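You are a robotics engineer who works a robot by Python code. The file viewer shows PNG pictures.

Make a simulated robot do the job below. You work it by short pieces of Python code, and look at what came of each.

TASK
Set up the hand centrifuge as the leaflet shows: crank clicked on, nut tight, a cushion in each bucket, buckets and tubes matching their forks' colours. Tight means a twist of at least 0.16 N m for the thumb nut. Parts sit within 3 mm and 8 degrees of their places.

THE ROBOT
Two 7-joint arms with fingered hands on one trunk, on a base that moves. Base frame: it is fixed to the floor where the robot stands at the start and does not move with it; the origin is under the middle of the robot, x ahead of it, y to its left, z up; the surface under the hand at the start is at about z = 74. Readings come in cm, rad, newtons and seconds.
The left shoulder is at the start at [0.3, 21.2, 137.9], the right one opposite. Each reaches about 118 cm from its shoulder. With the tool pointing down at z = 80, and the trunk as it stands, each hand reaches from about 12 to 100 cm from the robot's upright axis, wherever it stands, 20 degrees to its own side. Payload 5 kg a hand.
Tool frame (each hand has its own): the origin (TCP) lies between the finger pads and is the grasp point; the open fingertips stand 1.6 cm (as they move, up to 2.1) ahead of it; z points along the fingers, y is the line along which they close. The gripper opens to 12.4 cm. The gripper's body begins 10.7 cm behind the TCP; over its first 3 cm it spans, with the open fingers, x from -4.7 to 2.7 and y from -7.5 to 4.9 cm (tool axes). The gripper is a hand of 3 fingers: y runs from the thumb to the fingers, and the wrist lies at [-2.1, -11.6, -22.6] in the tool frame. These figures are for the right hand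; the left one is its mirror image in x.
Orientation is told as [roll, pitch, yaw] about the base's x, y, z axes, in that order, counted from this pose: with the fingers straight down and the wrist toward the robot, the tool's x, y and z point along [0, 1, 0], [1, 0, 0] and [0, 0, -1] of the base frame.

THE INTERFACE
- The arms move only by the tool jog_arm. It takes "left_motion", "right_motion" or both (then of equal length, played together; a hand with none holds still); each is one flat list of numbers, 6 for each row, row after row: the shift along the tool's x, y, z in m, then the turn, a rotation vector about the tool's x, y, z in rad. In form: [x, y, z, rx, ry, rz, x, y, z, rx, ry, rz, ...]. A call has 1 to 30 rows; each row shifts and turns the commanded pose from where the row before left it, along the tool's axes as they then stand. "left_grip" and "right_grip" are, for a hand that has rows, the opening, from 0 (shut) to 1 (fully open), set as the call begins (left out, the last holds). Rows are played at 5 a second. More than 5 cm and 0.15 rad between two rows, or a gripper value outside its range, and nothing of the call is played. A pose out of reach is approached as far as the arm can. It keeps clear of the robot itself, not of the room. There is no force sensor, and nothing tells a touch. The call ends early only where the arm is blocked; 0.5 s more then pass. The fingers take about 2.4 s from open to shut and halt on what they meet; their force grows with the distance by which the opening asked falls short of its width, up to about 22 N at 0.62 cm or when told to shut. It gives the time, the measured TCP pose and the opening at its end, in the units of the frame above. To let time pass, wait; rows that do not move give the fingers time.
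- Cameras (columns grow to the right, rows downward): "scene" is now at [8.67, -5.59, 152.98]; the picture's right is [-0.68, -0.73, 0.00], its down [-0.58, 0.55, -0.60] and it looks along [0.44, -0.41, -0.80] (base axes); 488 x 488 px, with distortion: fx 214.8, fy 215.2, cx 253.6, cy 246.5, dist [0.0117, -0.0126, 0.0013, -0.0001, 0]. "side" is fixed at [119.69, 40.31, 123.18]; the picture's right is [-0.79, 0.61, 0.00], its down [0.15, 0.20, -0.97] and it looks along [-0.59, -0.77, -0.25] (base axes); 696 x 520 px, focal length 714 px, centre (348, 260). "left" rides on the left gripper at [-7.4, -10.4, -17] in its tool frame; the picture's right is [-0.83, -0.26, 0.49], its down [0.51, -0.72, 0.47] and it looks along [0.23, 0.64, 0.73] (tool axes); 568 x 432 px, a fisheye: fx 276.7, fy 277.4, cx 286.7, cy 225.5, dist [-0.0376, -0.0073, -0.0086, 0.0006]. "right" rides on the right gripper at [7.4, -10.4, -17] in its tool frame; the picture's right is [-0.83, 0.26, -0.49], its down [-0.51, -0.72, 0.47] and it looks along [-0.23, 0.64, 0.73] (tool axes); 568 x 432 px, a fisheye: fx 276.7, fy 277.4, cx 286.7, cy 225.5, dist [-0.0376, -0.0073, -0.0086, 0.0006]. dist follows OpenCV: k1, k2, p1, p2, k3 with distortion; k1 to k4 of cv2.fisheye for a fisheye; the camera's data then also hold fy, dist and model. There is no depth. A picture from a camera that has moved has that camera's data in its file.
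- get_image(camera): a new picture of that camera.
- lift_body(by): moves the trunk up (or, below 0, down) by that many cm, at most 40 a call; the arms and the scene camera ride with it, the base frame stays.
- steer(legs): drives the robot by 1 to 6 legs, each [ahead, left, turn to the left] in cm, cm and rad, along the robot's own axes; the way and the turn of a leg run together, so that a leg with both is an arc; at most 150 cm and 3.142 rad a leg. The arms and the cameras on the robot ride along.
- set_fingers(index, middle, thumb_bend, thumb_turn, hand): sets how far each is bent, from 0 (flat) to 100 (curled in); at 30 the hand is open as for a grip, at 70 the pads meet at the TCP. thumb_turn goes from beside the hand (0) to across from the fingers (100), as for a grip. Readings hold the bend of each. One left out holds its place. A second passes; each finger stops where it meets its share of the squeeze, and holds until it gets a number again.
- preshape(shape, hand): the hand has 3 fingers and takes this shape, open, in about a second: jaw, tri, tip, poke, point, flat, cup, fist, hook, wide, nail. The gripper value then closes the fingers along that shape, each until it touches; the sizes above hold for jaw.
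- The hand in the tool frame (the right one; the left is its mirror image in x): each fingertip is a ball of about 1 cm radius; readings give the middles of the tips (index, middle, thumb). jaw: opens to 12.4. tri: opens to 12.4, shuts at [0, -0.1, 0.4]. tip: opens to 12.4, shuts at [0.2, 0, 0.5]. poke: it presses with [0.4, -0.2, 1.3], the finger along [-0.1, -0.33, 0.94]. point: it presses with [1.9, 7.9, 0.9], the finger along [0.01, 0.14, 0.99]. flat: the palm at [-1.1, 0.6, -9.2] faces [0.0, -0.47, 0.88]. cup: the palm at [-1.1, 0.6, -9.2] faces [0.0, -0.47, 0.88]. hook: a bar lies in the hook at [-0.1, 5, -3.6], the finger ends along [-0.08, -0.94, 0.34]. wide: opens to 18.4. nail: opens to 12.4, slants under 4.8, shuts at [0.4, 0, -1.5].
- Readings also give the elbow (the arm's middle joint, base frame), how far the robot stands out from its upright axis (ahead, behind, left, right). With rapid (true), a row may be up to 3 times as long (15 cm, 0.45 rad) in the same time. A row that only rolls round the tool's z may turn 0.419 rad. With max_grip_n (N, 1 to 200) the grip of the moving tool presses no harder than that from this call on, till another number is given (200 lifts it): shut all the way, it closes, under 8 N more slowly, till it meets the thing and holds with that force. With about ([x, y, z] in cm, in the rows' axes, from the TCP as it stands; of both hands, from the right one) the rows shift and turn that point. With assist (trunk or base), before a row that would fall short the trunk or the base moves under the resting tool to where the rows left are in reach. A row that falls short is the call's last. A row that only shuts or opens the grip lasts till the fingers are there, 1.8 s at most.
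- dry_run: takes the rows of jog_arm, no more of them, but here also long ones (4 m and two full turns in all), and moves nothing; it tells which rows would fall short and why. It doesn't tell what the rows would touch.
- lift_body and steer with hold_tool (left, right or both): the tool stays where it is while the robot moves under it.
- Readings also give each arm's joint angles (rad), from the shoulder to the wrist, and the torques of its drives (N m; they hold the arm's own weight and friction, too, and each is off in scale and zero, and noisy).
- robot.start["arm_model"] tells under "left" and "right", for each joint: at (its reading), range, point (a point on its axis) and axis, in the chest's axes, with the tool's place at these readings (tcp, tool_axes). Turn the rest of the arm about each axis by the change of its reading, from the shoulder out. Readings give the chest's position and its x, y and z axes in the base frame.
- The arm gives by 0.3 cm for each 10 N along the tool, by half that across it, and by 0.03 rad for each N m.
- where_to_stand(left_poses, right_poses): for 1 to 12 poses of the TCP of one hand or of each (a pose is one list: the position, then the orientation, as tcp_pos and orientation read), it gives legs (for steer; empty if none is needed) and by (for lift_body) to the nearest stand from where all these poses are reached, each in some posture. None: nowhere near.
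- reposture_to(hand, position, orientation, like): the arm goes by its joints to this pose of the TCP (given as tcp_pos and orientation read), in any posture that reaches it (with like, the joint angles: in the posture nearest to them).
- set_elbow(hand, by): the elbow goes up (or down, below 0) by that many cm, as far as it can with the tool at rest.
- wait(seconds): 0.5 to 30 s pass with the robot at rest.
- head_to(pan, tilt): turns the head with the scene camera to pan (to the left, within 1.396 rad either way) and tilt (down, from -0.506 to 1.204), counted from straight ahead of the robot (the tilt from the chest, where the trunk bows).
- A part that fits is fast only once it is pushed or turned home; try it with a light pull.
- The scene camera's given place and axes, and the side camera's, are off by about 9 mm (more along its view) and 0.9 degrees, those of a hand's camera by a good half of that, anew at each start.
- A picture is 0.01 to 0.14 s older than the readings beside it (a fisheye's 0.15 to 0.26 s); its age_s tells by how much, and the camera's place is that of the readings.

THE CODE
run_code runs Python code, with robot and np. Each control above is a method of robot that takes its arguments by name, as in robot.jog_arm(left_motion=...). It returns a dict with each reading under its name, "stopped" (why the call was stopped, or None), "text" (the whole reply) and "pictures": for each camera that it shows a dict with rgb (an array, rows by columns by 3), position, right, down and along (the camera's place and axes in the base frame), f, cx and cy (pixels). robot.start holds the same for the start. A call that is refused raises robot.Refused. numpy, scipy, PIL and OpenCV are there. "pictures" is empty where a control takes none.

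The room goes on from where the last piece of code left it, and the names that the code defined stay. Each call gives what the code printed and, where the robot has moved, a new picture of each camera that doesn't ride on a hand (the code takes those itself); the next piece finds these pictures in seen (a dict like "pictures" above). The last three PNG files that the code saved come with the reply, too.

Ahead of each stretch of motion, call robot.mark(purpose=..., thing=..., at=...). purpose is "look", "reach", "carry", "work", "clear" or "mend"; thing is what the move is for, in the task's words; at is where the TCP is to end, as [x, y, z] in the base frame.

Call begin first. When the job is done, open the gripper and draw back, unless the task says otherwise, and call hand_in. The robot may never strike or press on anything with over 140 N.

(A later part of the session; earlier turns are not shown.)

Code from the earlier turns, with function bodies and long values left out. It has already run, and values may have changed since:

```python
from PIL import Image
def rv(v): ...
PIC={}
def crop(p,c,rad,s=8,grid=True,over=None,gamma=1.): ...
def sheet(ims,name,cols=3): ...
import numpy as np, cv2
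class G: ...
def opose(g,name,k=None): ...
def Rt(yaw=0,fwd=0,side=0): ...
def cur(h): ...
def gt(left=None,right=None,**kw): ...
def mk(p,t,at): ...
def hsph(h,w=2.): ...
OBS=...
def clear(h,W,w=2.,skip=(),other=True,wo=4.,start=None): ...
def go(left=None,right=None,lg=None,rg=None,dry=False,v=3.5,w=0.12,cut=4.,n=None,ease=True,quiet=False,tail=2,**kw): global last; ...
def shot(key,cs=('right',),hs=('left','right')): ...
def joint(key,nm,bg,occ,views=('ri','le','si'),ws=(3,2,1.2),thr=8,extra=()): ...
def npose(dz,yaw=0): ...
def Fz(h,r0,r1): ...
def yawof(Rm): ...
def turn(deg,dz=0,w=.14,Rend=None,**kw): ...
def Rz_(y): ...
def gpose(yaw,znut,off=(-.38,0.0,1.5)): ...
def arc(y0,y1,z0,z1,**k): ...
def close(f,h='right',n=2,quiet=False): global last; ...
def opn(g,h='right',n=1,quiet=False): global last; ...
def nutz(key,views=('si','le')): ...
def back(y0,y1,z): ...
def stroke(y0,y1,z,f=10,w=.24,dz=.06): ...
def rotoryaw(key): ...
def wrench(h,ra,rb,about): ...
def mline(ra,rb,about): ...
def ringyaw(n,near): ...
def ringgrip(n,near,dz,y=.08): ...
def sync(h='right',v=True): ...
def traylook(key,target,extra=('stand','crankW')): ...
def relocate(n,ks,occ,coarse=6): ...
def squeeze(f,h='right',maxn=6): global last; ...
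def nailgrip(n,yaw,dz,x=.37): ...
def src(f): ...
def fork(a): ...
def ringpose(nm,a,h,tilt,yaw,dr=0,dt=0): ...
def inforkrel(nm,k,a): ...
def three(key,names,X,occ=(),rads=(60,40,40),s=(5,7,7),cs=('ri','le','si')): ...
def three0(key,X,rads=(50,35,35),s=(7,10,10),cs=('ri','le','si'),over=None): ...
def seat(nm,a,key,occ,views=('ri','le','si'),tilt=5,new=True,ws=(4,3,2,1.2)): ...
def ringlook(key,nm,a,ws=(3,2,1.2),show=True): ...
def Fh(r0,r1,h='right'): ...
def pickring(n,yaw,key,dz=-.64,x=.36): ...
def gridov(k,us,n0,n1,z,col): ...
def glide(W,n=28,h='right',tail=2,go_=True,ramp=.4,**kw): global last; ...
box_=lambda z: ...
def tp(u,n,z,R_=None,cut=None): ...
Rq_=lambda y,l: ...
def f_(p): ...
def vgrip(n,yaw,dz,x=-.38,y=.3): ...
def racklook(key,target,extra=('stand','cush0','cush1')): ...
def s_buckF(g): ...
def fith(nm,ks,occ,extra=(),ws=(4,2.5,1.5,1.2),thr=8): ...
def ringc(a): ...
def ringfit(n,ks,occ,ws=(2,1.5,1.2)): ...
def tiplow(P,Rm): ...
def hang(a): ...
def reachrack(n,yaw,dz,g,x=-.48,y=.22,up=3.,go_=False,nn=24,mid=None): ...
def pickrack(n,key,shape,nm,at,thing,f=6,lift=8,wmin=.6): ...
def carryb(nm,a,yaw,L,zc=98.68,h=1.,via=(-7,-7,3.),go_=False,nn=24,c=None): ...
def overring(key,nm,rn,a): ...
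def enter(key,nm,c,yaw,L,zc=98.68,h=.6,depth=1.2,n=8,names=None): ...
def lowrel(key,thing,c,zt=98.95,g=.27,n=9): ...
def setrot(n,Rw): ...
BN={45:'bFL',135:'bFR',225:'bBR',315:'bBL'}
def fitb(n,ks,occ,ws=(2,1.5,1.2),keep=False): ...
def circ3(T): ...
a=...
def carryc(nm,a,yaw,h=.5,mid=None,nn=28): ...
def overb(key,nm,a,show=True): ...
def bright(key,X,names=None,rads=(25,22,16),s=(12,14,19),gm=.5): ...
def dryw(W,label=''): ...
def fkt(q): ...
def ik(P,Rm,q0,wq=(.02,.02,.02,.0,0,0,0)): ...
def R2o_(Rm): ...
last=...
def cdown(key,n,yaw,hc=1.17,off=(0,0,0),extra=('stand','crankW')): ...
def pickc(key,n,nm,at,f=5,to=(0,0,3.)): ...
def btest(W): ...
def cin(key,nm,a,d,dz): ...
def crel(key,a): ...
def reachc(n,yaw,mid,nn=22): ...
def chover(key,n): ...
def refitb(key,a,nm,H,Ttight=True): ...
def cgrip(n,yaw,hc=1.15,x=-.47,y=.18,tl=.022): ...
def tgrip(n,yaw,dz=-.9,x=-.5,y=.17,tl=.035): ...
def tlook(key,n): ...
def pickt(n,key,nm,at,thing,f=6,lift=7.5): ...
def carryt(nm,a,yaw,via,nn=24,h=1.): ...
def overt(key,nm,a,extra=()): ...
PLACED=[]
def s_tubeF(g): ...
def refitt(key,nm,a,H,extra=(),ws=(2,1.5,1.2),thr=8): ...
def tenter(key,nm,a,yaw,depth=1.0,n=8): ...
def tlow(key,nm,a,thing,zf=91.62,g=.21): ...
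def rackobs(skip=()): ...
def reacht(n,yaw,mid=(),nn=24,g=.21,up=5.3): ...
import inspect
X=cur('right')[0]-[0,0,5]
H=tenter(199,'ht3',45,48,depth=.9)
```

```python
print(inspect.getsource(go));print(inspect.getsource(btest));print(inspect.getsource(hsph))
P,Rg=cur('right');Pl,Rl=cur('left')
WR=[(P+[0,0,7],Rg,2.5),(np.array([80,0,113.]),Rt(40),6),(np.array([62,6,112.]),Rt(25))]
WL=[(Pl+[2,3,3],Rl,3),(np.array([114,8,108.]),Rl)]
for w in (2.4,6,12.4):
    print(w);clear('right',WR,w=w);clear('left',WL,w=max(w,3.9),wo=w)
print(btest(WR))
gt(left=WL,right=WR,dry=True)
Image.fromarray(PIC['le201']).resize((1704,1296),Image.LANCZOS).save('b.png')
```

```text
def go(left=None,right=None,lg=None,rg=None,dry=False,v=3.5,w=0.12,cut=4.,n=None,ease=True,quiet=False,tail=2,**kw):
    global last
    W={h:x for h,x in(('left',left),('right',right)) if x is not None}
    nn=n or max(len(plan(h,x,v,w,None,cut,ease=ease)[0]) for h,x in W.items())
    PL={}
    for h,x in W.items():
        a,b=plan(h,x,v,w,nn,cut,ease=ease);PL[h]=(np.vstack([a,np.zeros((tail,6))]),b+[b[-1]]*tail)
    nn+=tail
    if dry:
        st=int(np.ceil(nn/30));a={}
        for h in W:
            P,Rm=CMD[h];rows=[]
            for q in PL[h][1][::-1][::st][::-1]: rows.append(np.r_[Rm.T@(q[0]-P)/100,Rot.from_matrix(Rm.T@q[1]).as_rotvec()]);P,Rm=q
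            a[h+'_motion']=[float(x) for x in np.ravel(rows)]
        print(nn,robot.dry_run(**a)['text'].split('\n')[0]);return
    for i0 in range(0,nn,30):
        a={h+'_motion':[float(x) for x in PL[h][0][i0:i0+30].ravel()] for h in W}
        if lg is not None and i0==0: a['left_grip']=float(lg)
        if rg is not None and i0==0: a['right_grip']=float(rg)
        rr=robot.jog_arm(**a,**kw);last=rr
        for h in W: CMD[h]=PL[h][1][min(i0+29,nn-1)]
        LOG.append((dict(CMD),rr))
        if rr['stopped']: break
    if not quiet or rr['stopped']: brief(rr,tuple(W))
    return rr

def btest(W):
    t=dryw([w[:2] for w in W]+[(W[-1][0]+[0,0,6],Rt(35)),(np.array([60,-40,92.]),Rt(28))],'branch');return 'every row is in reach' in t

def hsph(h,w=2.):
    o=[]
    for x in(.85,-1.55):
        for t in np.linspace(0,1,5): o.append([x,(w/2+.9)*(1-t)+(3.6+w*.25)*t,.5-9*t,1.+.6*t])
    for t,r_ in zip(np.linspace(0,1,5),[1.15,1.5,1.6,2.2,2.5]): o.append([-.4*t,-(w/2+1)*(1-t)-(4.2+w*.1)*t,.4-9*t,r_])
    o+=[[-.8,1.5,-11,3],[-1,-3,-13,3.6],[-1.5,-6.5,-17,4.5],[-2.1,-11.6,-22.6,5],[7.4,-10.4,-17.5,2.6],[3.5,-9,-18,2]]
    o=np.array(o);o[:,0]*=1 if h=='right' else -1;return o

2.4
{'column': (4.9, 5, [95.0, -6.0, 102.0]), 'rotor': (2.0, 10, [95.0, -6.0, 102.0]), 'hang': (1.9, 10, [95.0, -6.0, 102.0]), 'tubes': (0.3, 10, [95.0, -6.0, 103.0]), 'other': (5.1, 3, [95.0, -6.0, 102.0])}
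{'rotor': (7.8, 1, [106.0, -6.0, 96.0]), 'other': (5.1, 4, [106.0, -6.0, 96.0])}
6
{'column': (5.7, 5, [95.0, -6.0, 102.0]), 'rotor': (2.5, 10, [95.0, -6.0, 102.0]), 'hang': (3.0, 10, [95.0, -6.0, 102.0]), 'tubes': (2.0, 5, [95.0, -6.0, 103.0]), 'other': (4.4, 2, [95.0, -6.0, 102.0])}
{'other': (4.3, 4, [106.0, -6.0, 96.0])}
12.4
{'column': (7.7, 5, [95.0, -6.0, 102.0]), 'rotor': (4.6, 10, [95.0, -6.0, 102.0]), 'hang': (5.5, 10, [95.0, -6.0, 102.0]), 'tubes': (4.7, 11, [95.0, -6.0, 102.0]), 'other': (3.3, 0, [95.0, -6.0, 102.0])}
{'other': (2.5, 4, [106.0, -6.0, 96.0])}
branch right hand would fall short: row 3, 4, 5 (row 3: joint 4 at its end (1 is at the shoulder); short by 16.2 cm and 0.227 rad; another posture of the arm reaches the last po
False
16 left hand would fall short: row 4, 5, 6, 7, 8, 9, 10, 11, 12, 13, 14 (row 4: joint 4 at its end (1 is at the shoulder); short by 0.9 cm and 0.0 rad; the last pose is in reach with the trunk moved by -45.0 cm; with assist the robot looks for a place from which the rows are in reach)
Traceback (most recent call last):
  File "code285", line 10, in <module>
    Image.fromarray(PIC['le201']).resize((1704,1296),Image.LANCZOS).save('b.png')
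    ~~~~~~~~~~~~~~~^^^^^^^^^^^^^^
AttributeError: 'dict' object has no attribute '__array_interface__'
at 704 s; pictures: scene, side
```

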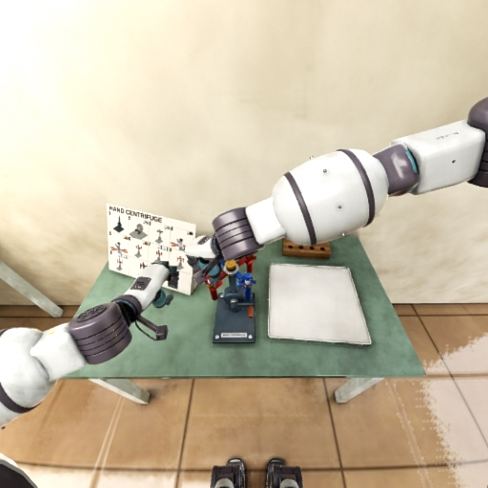

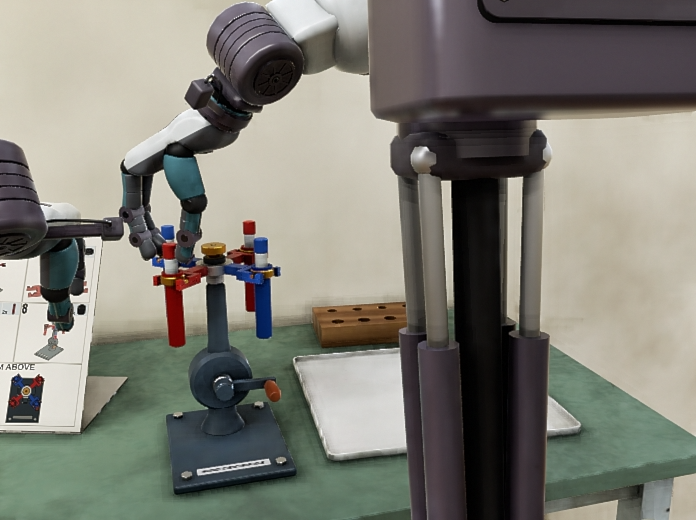

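```python
P,Rg=cur('right');Pl,Rl=cur('left')
for e,y in (([58,-5,106],35),([60,-8,108],35),([55,-3,104],30)):
    WR=[(P+[0,0,7.5],Rg,2.5),(np.array([78,-6,111.]),Rt(43),6),(np.array(e,float),Rt(y))]
    print(e);clear('right',WR,w=12.4);gt(right=WR,dry=True)
for e in ([120,-2,99],[118,0,97],[122,0,98]):
    WL=[(np.array(e,float),Rl)]
    print(e);clear('left',WL,w=12.4,wo=2.4);gt(left=WL,dry=True)
print(OBS.keys())
Image.fromarray(PIC['le201']['rgb']).resize((1704,1296),Image.LANCZOS).save('b.png')
```

```text
[58, -5, 106]
{'column': (7.5, 5, [85.0, -6.0, 110.0]), 'rotor': (4.6, 10, [95.0, -6.0, 102.0]), 'hang': (5.5, 10, [95.0, -6.0, 102.0]), 'tubes': (4.7, 11, [95.0, -6.0, 102.0]), 'other': (3.3, 0, [95.0, -6.0, 102.0])}
17 every row is in reach
[60, -8, 108]
{'column': (7.5, 5, [85.0, -6.0, 110.0]), 'rotor': (4.6, 10, [95.0, -6.0, 102.0]), 'hang': (5.5, 10, [95.0, -6.0, 102.0]), 'tubes': (4.7, 11, [95.0, -6.0, 102.0]), 'other': (3.3, 0, [95.0, -6.0, 102.0])}
16 every row is in reach
[55, -3, 104]
{'column': (7.5, 5, [85.0, -6.0, 110.0]), 'rotor': (4.6, 10, [95.0, -6.0, 102.0]), 'hang': (5.5, 10, [95.0, -6.0, 102.0]), 'tubes': (4.7, 11, [95.0, -6.0, 102.0]), 'other': (3.3, 0, [95.0, -6.0, 102.0])}
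18 every row is in reach
[120, -2, 99]
{'other': (4.8, 4, [106.0, -6.0, 96.0])}
8 every row is in reach
[118, 0, 97]
{'other': (4.8, 4, [106.0, -6.0, 96.0])}
8 every row is in reach
[122, 0, 98]
{'other': (4.8, 4, [106.0, -6.0, 96.0])}
9 every row is in reach
dict_keys(['column', 'gear', 'rack', 'leaf', 'crank', 'rotor', 'hang', 'tubes'])
at 704 s; pictures: scene, side, b.png
```

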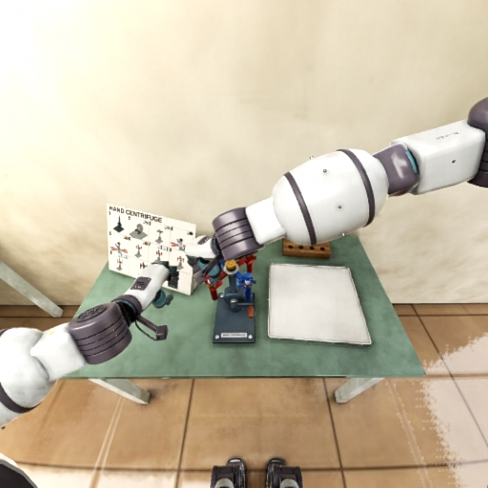

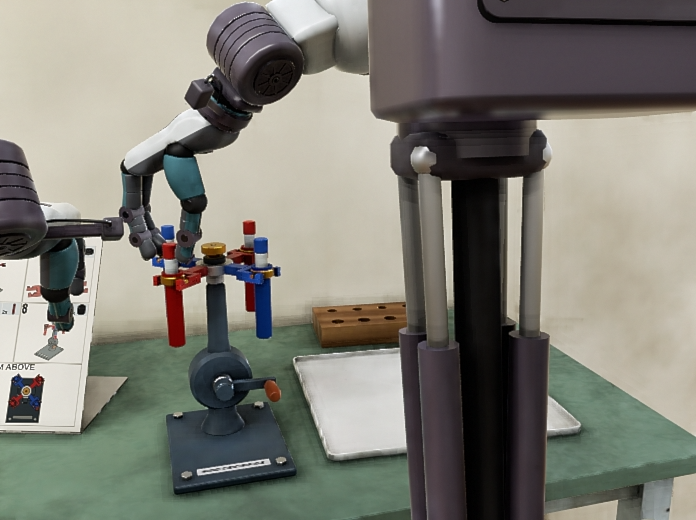

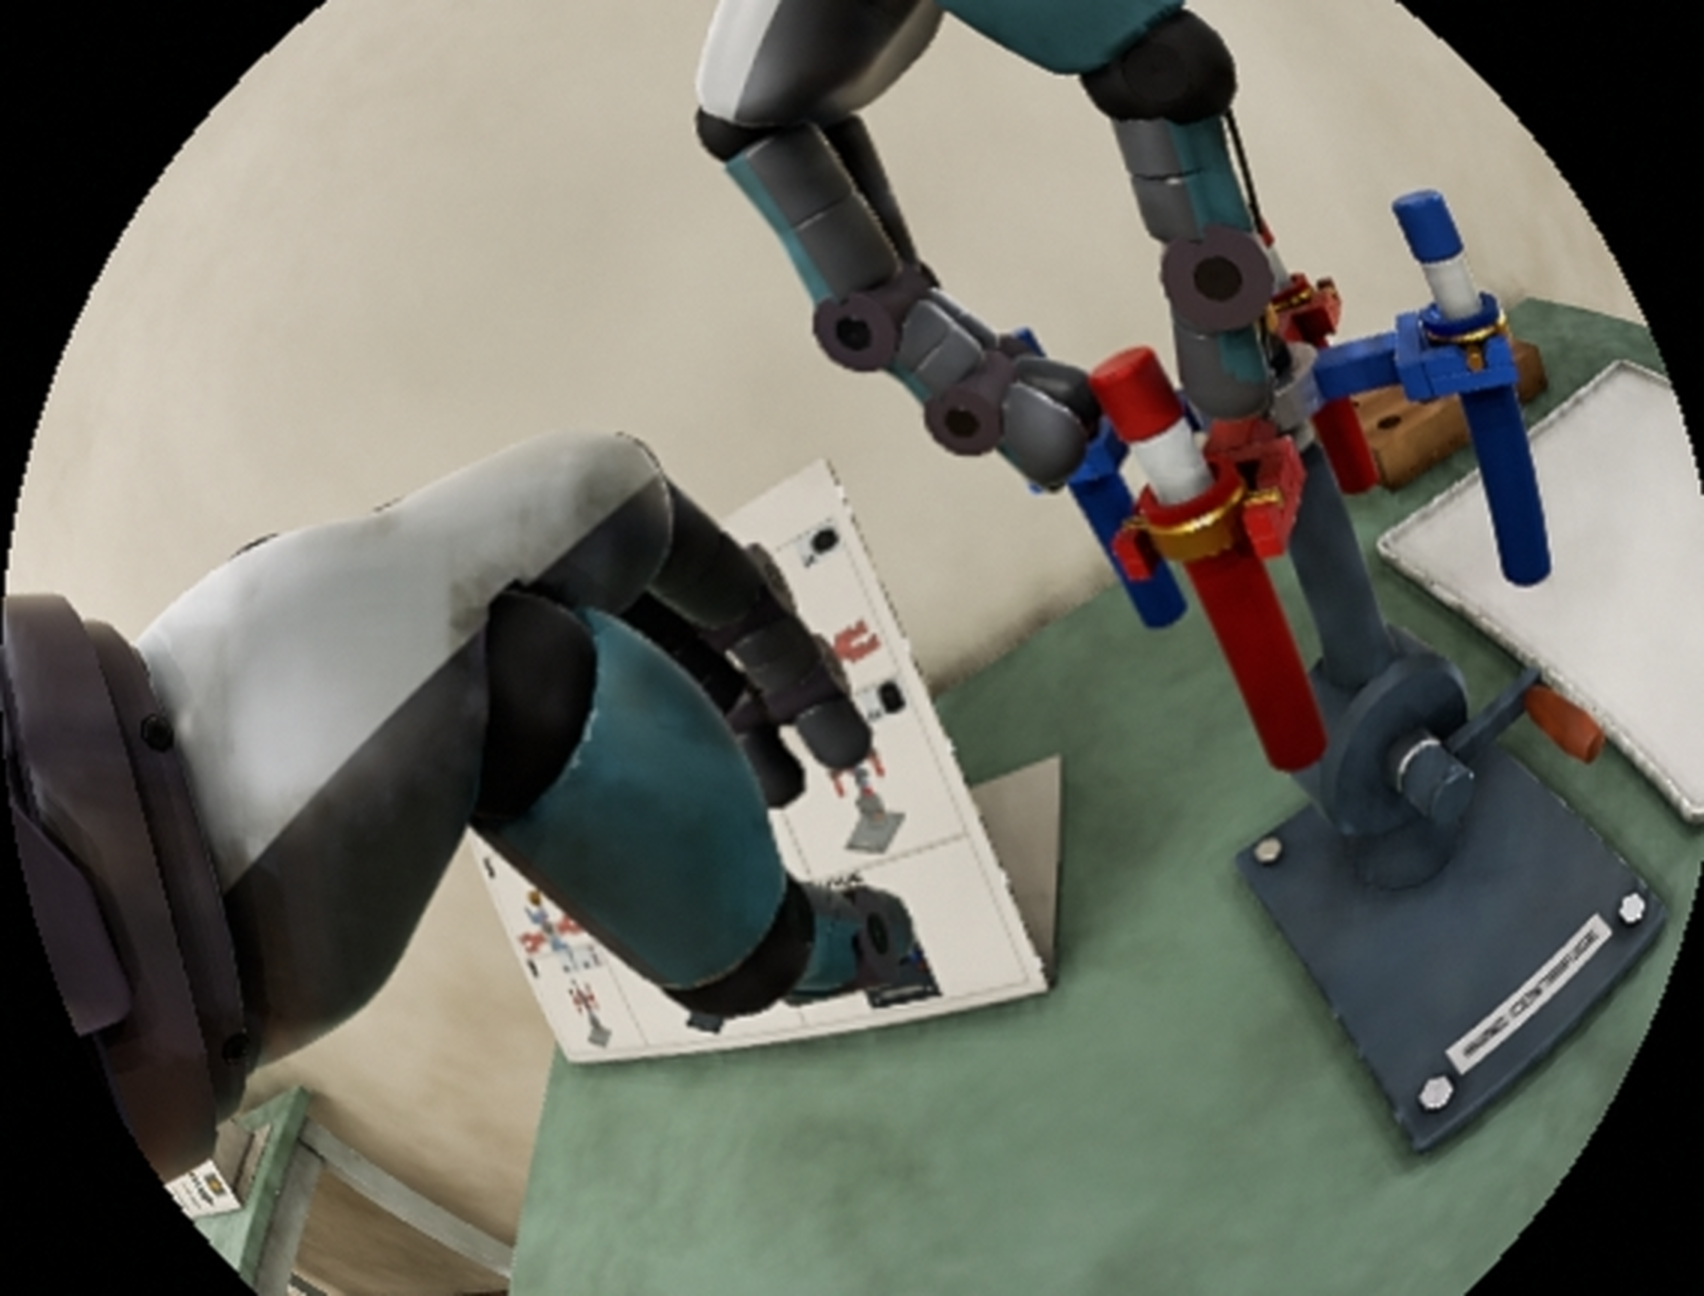

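```python
P,Rg=cur('right');Pl,Rl=cur('left')
WR=[(P+[0,0,7.5],Rg,2.5),(np.array([78,-6,111.]),Rt(43),6),(np.array([58,-5,106.]),Rt(35))]
WL=[(np.array([120,-1,98.]),Rl)]
clear('right',WR,w=8.7,wo=8.7);gt(left=WL,right=WR,v=2.8,dry=True)
mk('clear','red tube',[58,-5,106])
gt(left=WL,right=WR,v=2.8,lg=.7,rg=.7,tail=2)
shot(202,('right','left','side','scene'))
X=np.array([88.65,-11.45,96])
sheet(three0(202,X,rads=(70,75,80),s=(4,4,4)),'a.png',3)
```

```text
{'column': (6.4, 5, [95.0, -6.0, 102.0]), 'rotor': (3.2, 10, [95.0, -6.0, 102.0]), 'hang': (4.0, 10, [95.0, -6.0, 102.0]), 'tubes': (3.3, 11, [95.0, -6.0, 102.0]), 'other': (3.5, 2, [95.0, -6.0, 102.0])}
20 every row is in reach
t=708.8 stopped=None
 left un=[119.95  -0.91  97.91] err=[-0.05  0.09 -0.09] rerr=[-0.004  0.    -0.   ] w=8.32 bend=[43.0, 42.0, 44.0, 99.0] q=[-0.17  1.77 -0.61  2.4  -0.59 -0.83  2.13] elb=[149.  38. 144.]
 right un=[ 57.89  -5.15 105.97] err=[-0.03 -0.09 -0.04] rerr=[ 0.    -0.003 -0.   ] w=8.93 bend=[42.0, 42.0, 41.0, 99.0] q=[ 1.99  1.29 -2.16  2.36  1.03 -0.74  0.66] elb=[ 14.  27. 141.]
at 709 s; pictures: scene, side, a.png
```

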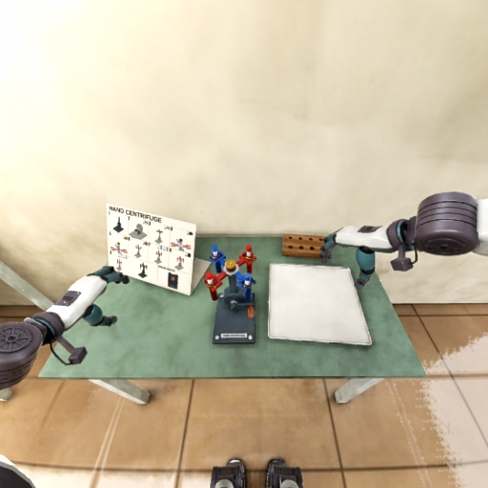

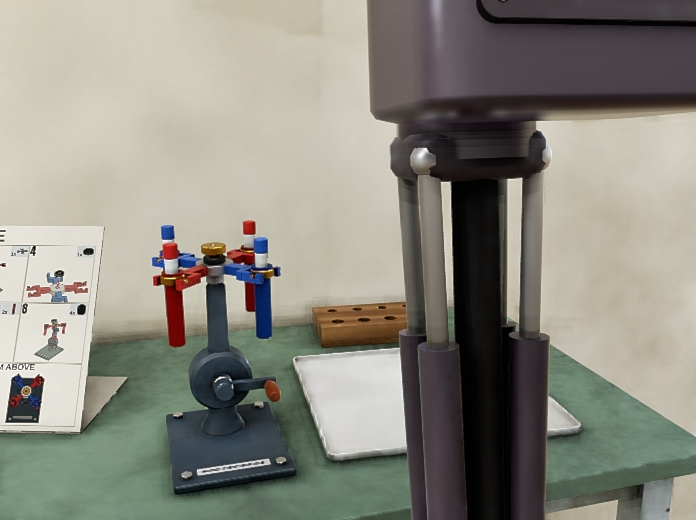

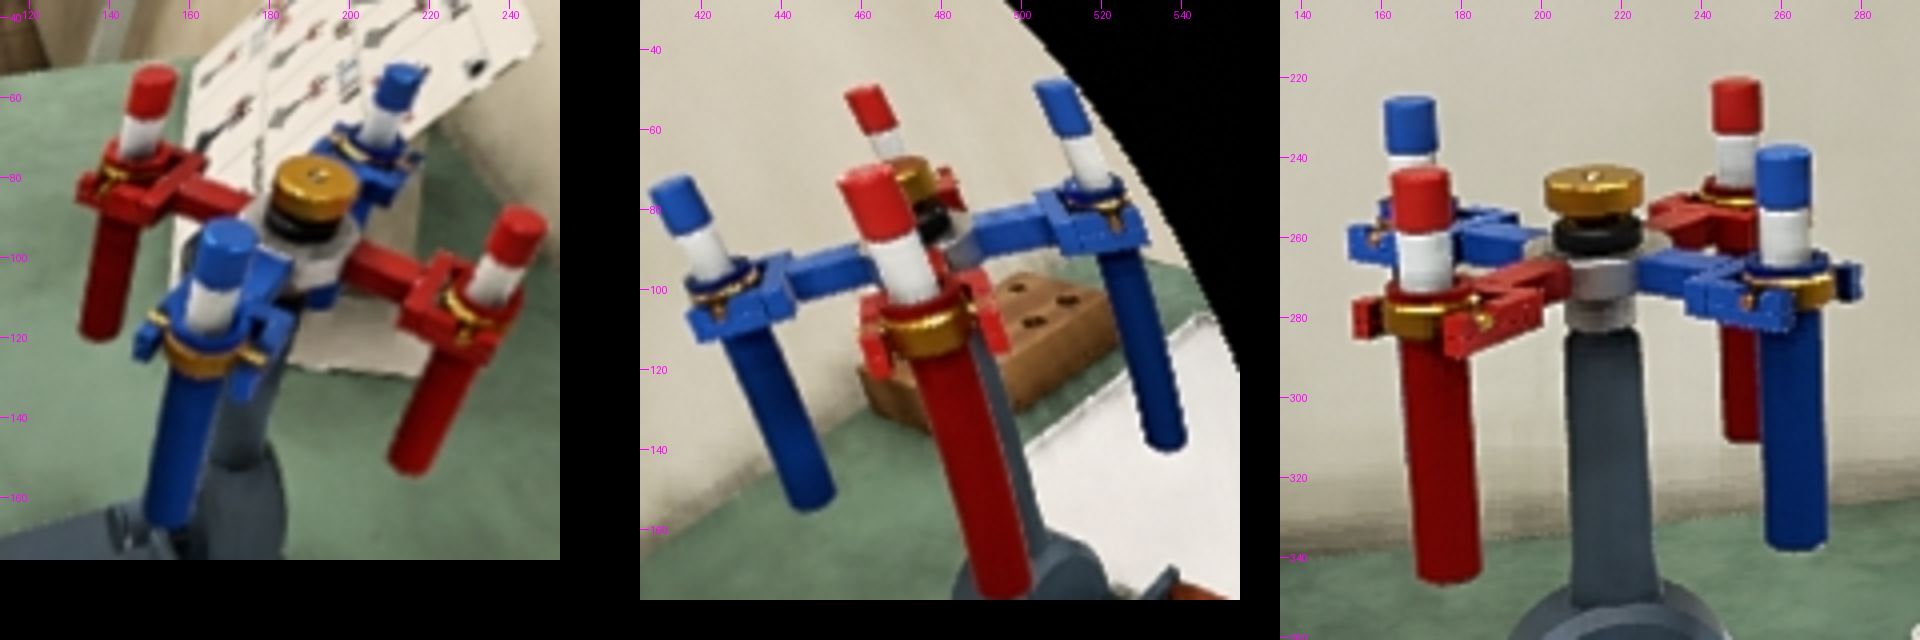

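```python
g=G()
for n in ['stand','crankW','rotorW','nutW']+list(BN.values())+PLACED:
    try:
        p,Rm=opose(g,n);print(n,p.round(2),Rm[:,2].round(3))
    except Exception as e: print(n,e)
ims=three(202,['nutW'],[88.65,-11.45,100],occ=PLACED,rads=(25,25,25),s=(12,12,12))+three(202,['crankW'],opose(g,'crankW')[0],occ=PLACED,rads=(50,50,50),s=(6,6,6))
sheet(ims,'a.png',3)
a=Image.fromarray(PIC['le202']['rgb']).resize((1704,1296),Image.LANCZOS);a.save('b.png')
Image.fromarray(PIC['sc202']['rgb']).crop((95,190,385,360)).resize((1740,1020),Image.LANCZOS).save('c.png')
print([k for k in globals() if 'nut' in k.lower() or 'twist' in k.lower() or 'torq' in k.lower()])
```

```text
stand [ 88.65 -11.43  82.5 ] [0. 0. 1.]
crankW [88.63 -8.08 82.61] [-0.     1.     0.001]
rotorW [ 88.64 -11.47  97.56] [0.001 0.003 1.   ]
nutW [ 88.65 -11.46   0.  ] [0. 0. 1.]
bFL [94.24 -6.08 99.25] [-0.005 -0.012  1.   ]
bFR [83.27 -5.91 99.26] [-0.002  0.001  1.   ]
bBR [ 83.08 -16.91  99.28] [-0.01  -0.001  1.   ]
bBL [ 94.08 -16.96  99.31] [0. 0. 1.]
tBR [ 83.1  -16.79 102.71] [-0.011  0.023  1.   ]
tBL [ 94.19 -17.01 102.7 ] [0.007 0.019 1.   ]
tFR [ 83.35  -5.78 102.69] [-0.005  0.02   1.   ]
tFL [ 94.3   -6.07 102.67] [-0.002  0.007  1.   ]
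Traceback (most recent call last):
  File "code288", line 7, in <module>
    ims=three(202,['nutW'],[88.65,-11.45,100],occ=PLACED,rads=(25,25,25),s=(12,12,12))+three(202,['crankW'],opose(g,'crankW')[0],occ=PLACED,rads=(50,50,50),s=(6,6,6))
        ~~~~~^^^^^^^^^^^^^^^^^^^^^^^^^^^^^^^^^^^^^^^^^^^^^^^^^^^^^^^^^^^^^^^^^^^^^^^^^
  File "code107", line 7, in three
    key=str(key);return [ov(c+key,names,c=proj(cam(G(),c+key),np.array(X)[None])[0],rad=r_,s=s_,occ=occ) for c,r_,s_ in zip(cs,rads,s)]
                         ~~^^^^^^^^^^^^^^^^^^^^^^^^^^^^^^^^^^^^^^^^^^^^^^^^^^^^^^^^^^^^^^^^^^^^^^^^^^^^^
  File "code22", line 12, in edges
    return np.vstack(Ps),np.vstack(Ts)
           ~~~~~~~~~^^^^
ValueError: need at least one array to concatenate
at 709 s; pictures: none, as the robot has not moved
```

```python
g=G()
ks=sorted([k for k in PIC if k.startswith('si') and k[2:].isdigit()],key=lambda k:int(k[2:]));print(ks[:5],ks[-5:],len(ks))
ims=three0(202,np.array([88.65,-11.45,100]),rads=(25,25,25),s=(12,12,12))+three0(202,np.array([87,-7.5,82.6]),rads=(50,50,50),s=(6,6,6))
sheet(ims,'a.png',3)
a=Image.fromarray(PIC['le202']['rgb']).resize((1704,1296),Image.LANCZOS);a.save('b.png')
Image.fromarray(PIC['sc202']['rgb']).crop((95,190,385,360)).resize((1740,1020),Image.LANCZOS).save('c.png')
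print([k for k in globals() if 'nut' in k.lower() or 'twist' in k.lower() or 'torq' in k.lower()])
```

```text
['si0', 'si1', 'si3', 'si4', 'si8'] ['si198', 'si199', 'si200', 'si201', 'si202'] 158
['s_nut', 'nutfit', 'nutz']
at 709 s; pictures: a.png, b.png, c.png
```

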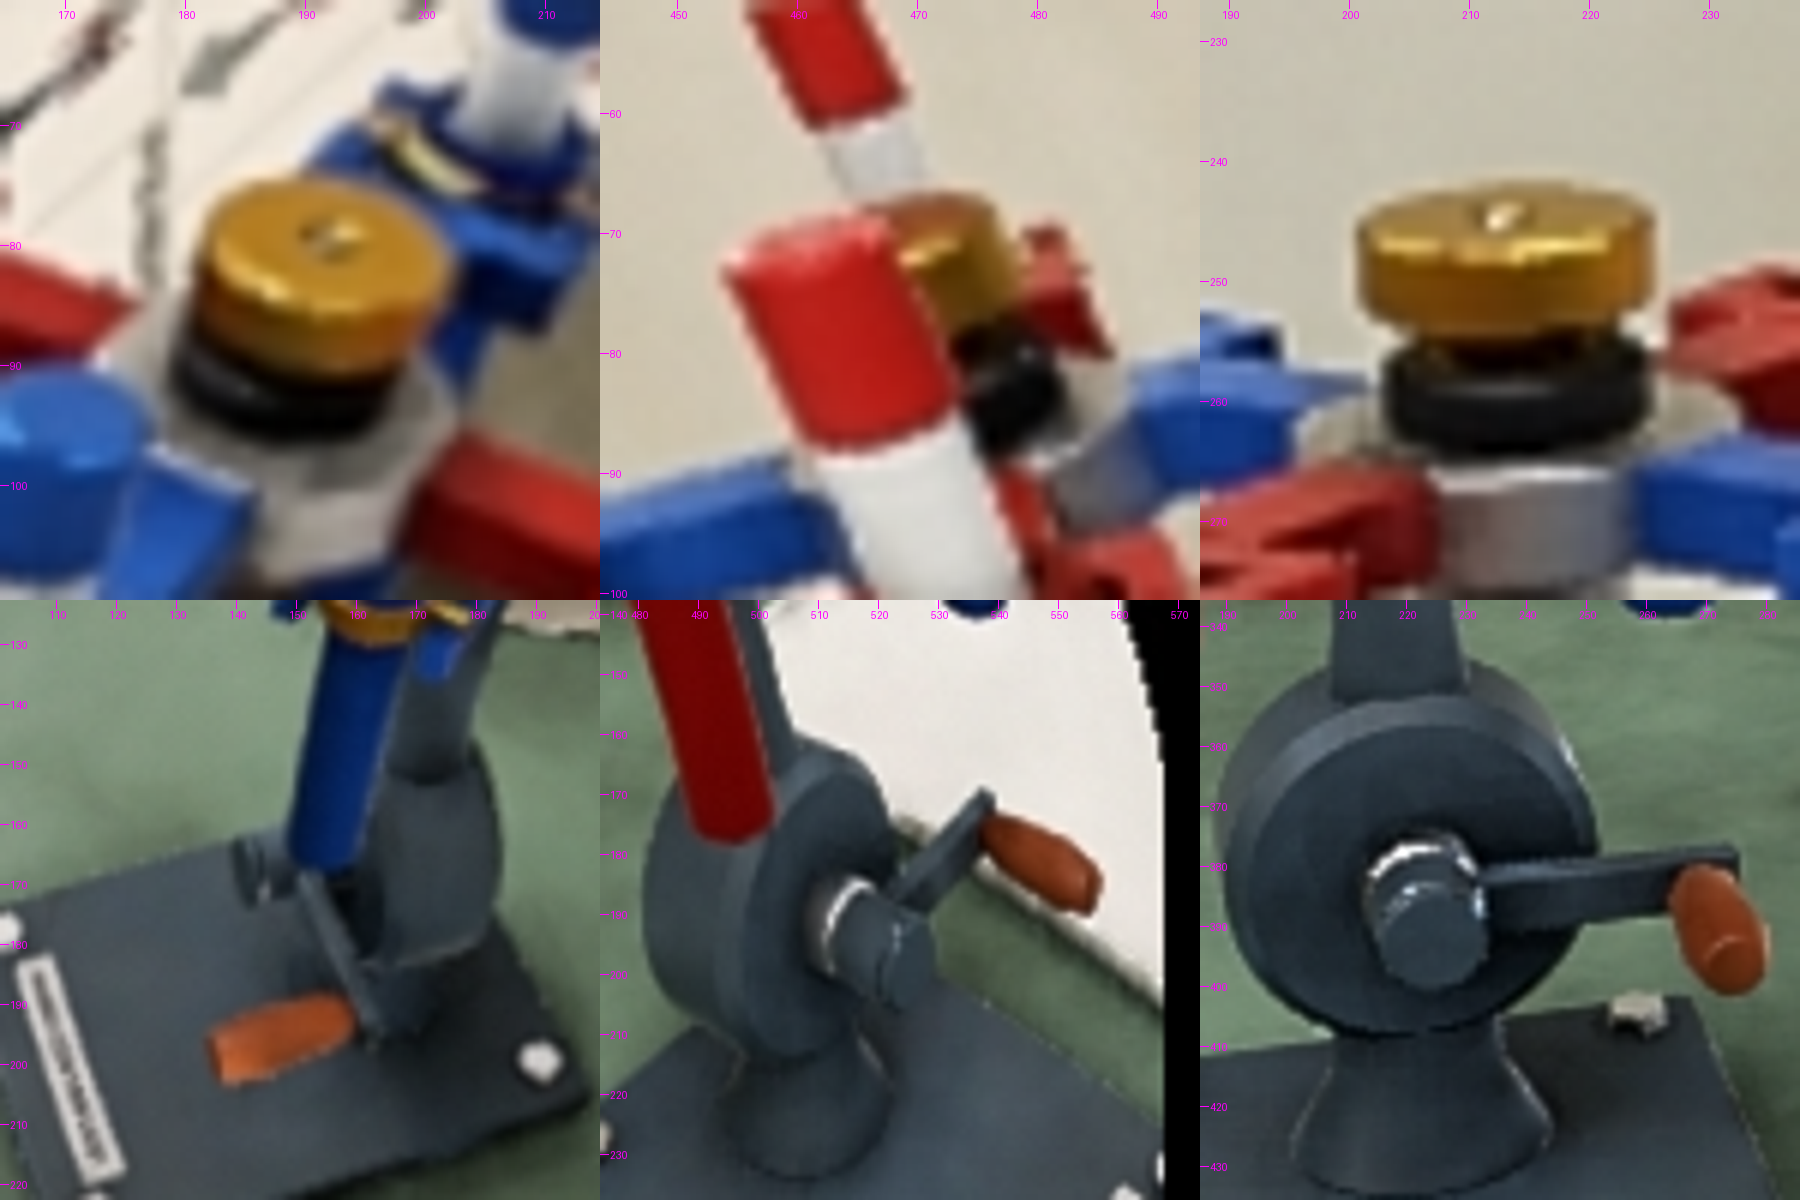

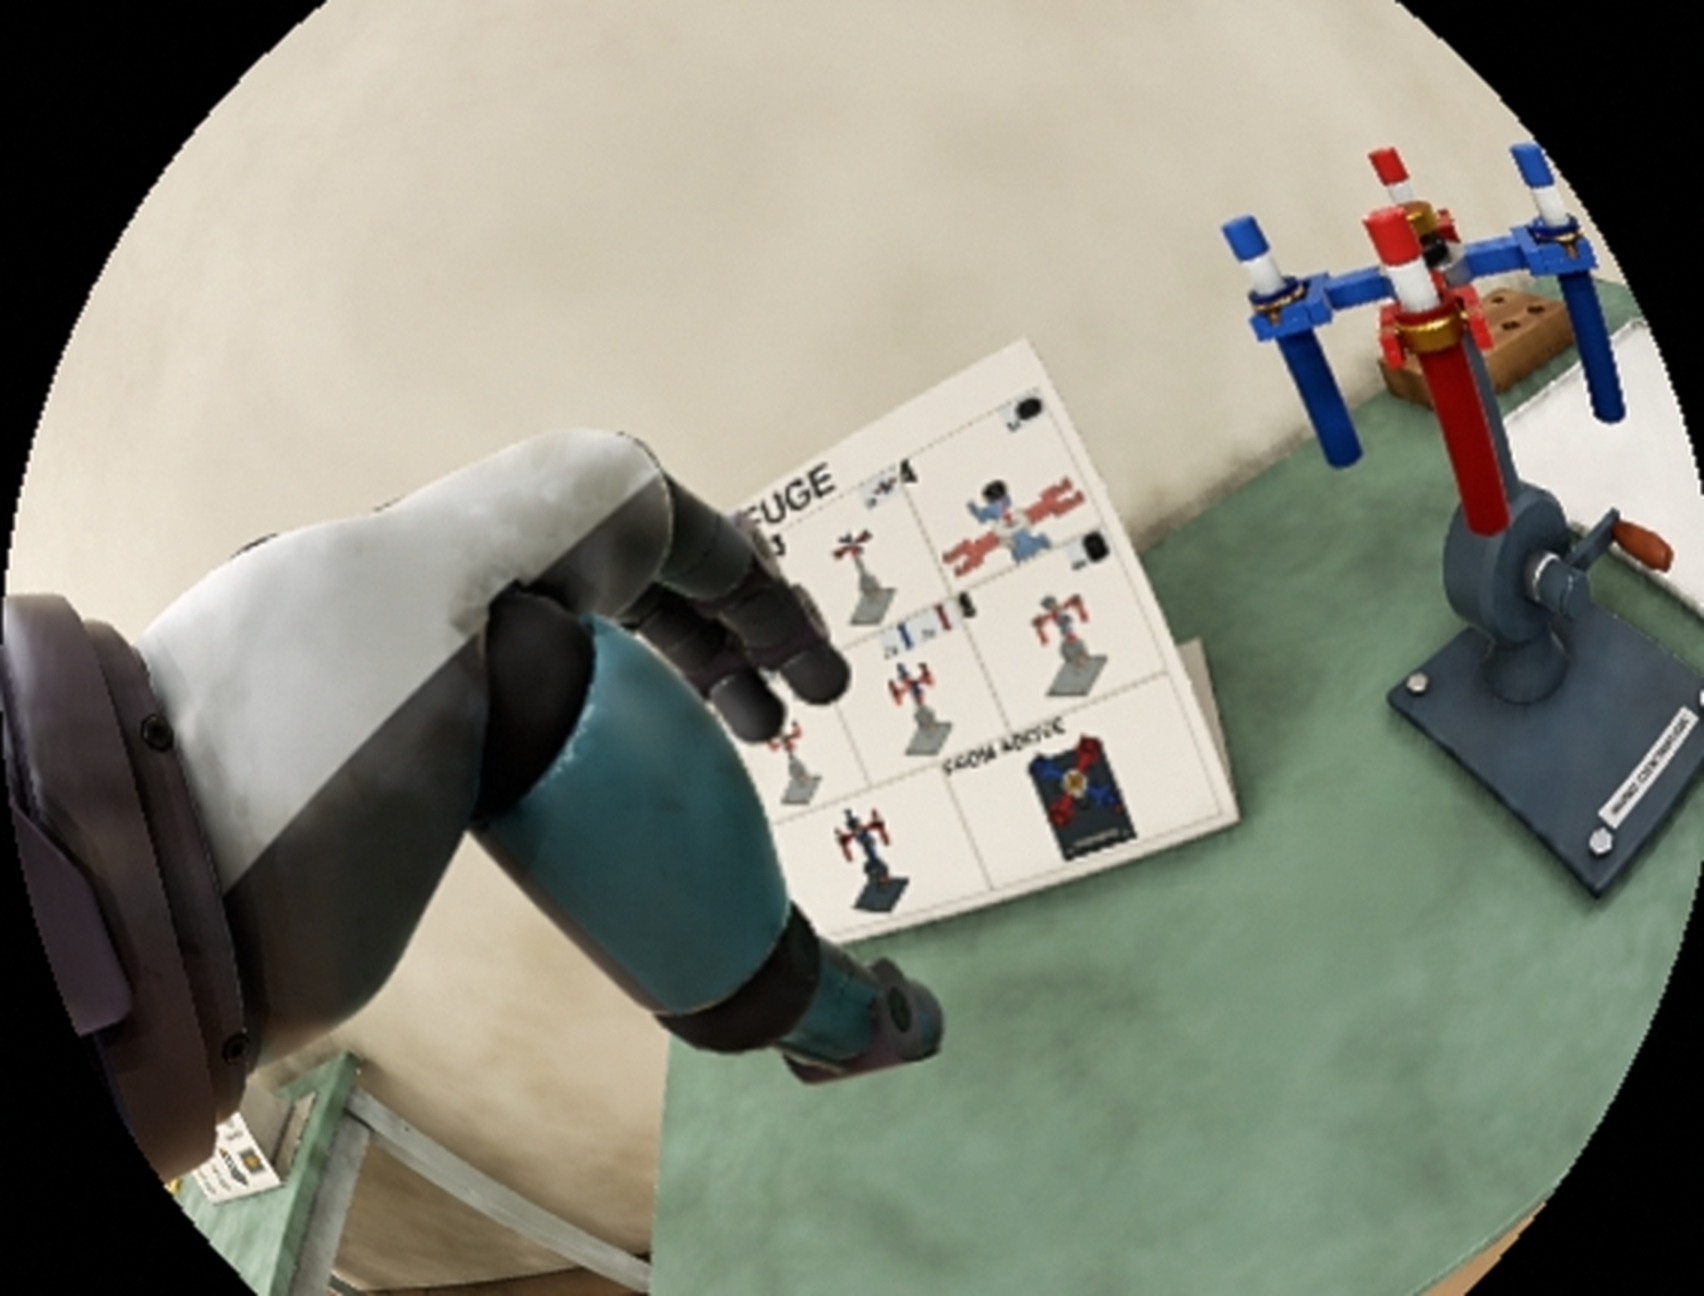

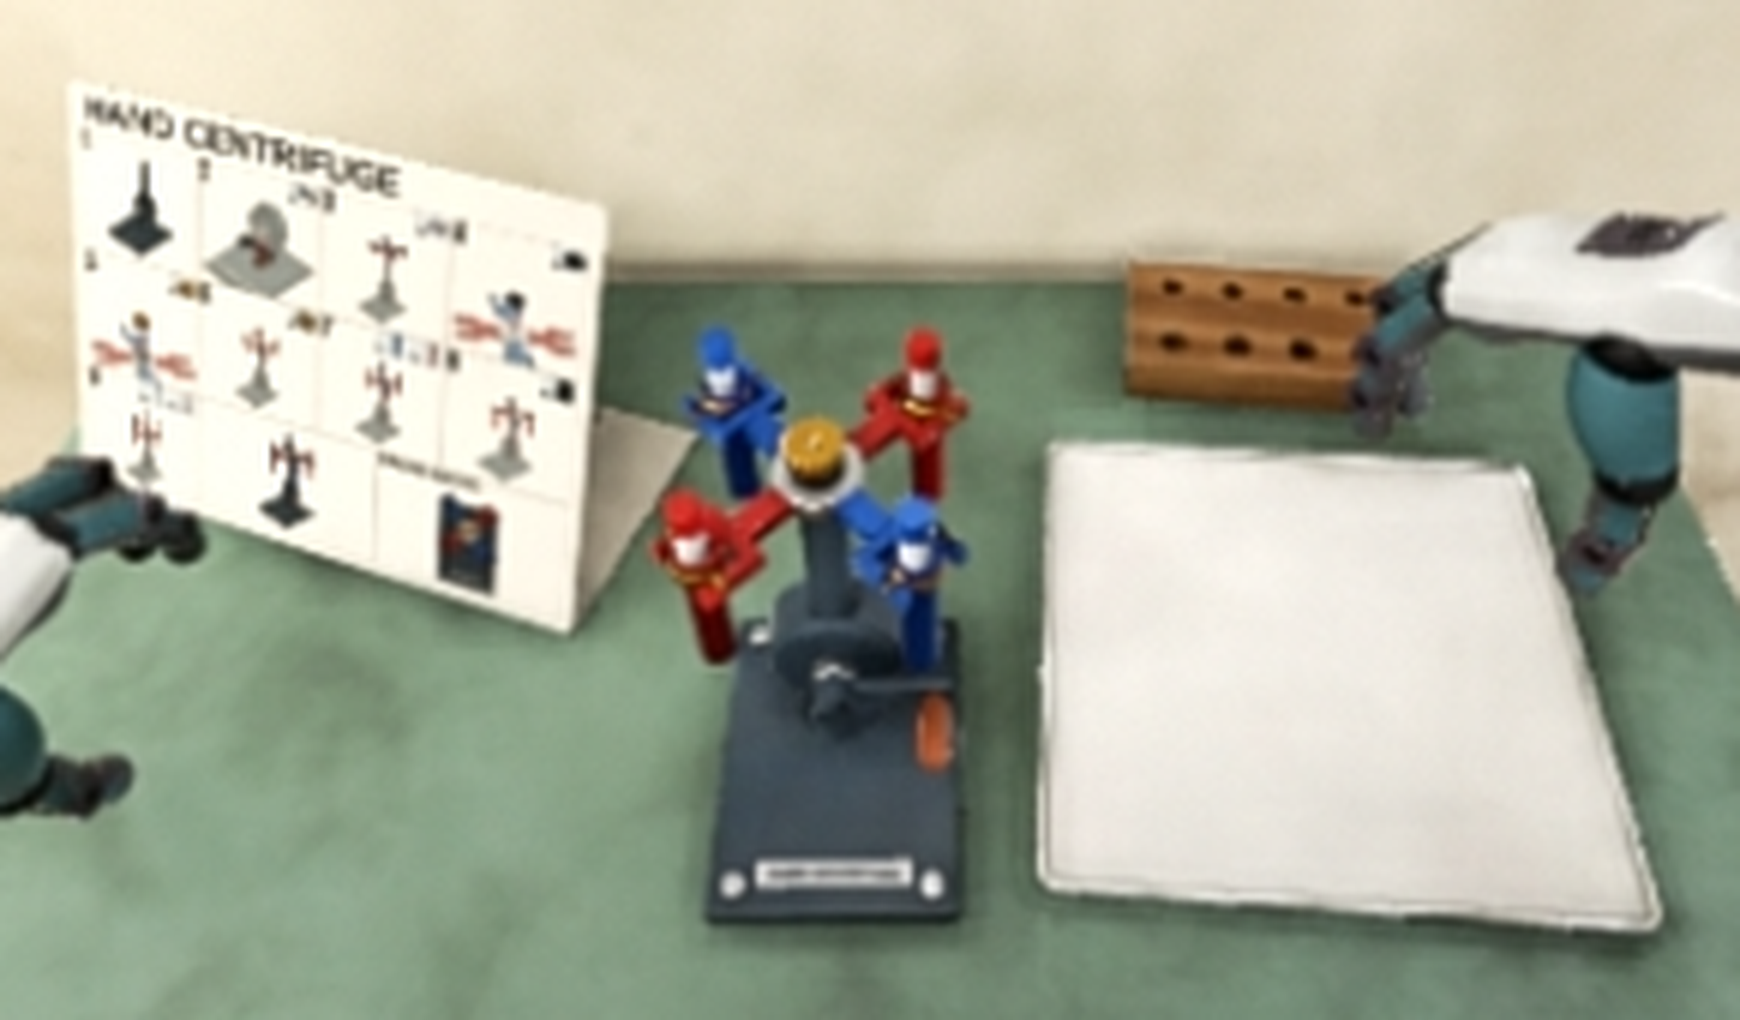

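```python
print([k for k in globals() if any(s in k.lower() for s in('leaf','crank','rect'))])
print(OBS['leaf'][:3],len(OBS['leaf']))
ims=[crop(PIC['le202'],np.array([290,285]),22,14),crop(PIC['le202'],np.array([360,266]),24,13),crop(PIC['le202'],np.array([358,215]),22,14),
     crop(PIC['si202'],np.array([26,398]),30,10),crop(PIC['si202'],np.array([52,338]),26,12),crop(PIC['le202'],np.array([308,236]),22,14)]
sheet(ims,'a.png',3)
print(sorted([k for k in PIC],key=lambda k:(k[:2],len(k),k)))
```

```text
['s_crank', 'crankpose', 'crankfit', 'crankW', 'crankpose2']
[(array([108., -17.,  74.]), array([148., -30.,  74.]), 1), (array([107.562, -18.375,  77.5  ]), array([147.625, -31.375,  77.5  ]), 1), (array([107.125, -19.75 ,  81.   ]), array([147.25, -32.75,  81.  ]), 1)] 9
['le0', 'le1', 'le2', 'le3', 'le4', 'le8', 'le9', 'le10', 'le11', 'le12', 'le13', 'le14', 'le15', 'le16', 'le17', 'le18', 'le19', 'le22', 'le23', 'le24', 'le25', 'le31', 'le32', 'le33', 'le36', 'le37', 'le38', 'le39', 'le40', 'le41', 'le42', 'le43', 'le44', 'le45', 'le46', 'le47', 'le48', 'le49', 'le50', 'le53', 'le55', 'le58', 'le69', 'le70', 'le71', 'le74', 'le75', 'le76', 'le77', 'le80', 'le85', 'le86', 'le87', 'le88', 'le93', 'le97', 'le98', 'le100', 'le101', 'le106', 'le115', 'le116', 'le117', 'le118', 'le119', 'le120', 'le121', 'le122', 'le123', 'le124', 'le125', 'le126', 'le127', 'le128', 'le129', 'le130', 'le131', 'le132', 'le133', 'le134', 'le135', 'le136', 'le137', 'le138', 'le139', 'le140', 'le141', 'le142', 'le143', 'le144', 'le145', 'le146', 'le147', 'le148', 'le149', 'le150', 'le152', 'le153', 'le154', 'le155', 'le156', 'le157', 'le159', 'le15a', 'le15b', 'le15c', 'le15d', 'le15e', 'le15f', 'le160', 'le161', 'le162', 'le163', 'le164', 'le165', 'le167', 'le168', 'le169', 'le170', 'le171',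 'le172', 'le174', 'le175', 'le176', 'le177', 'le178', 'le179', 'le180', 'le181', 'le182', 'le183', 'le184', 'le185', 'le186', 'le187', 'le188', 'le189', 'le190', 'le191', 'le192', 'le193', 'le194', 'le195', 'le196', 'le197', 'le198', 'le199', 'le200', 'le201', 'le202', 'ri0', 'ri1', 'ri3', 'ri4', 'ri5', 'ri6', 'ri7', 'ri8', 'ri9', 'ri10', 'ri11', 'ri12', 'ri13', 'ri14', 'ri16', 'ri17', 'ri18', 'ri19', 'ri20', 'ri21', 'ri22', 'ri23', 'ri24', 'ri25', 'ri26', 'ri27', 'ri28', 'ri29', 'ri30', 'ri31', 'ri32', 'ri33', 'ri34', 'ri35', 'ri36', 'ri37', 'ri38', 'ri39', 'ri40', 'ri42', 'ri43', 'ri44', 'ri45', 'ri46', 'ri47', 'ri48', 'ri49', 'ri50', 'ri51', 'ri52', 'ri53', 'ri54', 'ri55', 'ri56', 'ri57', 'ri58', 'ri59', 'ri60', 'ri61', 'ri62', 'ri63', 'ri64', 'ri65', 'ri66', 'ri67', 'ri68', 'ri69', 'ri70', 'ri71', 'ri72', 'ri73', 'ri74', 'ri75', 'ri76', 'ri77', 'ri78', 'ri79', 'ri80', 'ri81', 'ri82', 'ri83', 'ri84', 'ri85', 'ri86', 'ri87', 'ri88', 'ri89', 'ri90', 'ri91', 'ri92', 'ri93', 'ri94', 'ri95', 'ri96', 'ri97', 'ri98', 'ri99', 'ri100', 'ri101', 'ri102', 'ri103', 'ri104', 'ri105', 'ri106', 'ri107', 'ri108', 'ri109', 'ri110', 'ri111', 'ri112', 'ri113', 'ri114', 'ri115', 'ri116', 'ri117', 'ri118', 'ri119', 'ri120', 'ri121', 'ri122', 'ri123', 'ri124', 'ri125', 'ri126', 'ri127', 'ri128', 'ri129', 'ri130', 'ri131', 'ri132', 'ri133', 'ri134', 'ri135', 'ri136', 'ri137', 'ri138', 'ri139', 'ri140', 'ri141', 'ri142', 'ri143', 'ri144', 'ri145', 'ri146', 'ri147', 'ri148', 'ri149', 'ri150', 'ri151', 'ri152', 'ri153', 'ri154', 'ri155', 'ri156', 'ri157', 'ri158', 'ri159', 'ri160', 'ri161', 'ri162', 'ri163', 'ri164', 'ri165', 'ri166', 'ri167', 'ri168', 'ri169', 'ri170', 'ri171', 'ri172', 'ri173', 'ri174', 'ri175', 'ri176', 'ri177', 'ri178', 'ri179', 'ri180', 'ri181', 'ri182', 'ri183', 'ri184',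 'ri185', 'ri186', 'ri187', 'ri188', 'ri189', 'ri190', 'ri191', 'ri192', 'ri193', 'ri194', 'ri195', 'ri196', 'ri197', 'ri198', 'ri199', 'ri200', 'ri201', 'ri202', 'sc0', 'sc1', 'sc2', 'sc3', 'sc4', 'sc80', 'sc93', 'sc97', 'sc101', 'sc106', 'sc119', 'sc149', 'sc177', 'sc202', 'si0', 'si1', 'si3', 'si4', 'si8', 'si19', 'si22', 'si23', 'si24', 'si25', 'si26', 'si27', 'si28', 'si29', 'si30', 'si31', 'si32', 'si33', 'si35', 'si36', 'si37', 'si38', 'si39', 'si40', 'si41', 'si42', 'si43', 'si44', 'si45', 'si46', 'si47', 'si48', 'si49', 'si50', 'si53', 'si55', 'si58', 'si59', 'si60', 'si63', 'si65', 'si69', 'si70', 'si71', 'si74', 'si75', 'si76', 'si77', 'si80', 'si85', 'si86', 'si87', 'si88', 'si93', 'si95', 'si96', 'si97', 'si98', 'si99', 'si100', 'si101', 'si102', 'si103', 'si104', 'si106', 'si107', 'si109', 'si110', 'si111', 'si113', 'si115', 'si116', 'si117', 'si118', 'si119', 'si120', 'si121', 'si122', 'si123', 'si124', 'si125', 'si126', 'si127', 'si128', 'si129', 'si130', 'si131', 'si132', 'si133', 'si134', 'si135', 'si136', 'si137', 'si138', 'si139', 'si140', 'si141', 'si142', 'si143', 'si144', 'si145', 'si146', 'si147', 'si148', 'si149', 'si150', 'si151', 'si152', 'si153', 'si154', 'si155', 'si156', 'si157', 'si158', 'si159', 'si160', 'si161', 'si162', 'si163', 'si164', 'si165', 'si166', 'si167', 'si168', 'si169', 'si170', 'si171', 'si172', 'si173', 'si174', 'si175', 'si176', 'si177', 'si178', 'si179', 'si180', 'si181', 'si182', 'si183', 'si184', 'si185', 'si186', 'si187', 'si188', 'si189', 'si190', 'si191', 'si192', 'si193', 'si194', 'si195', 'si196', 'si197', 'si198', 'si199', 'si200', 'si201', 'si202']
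at 709 s; pictures: a.png
```

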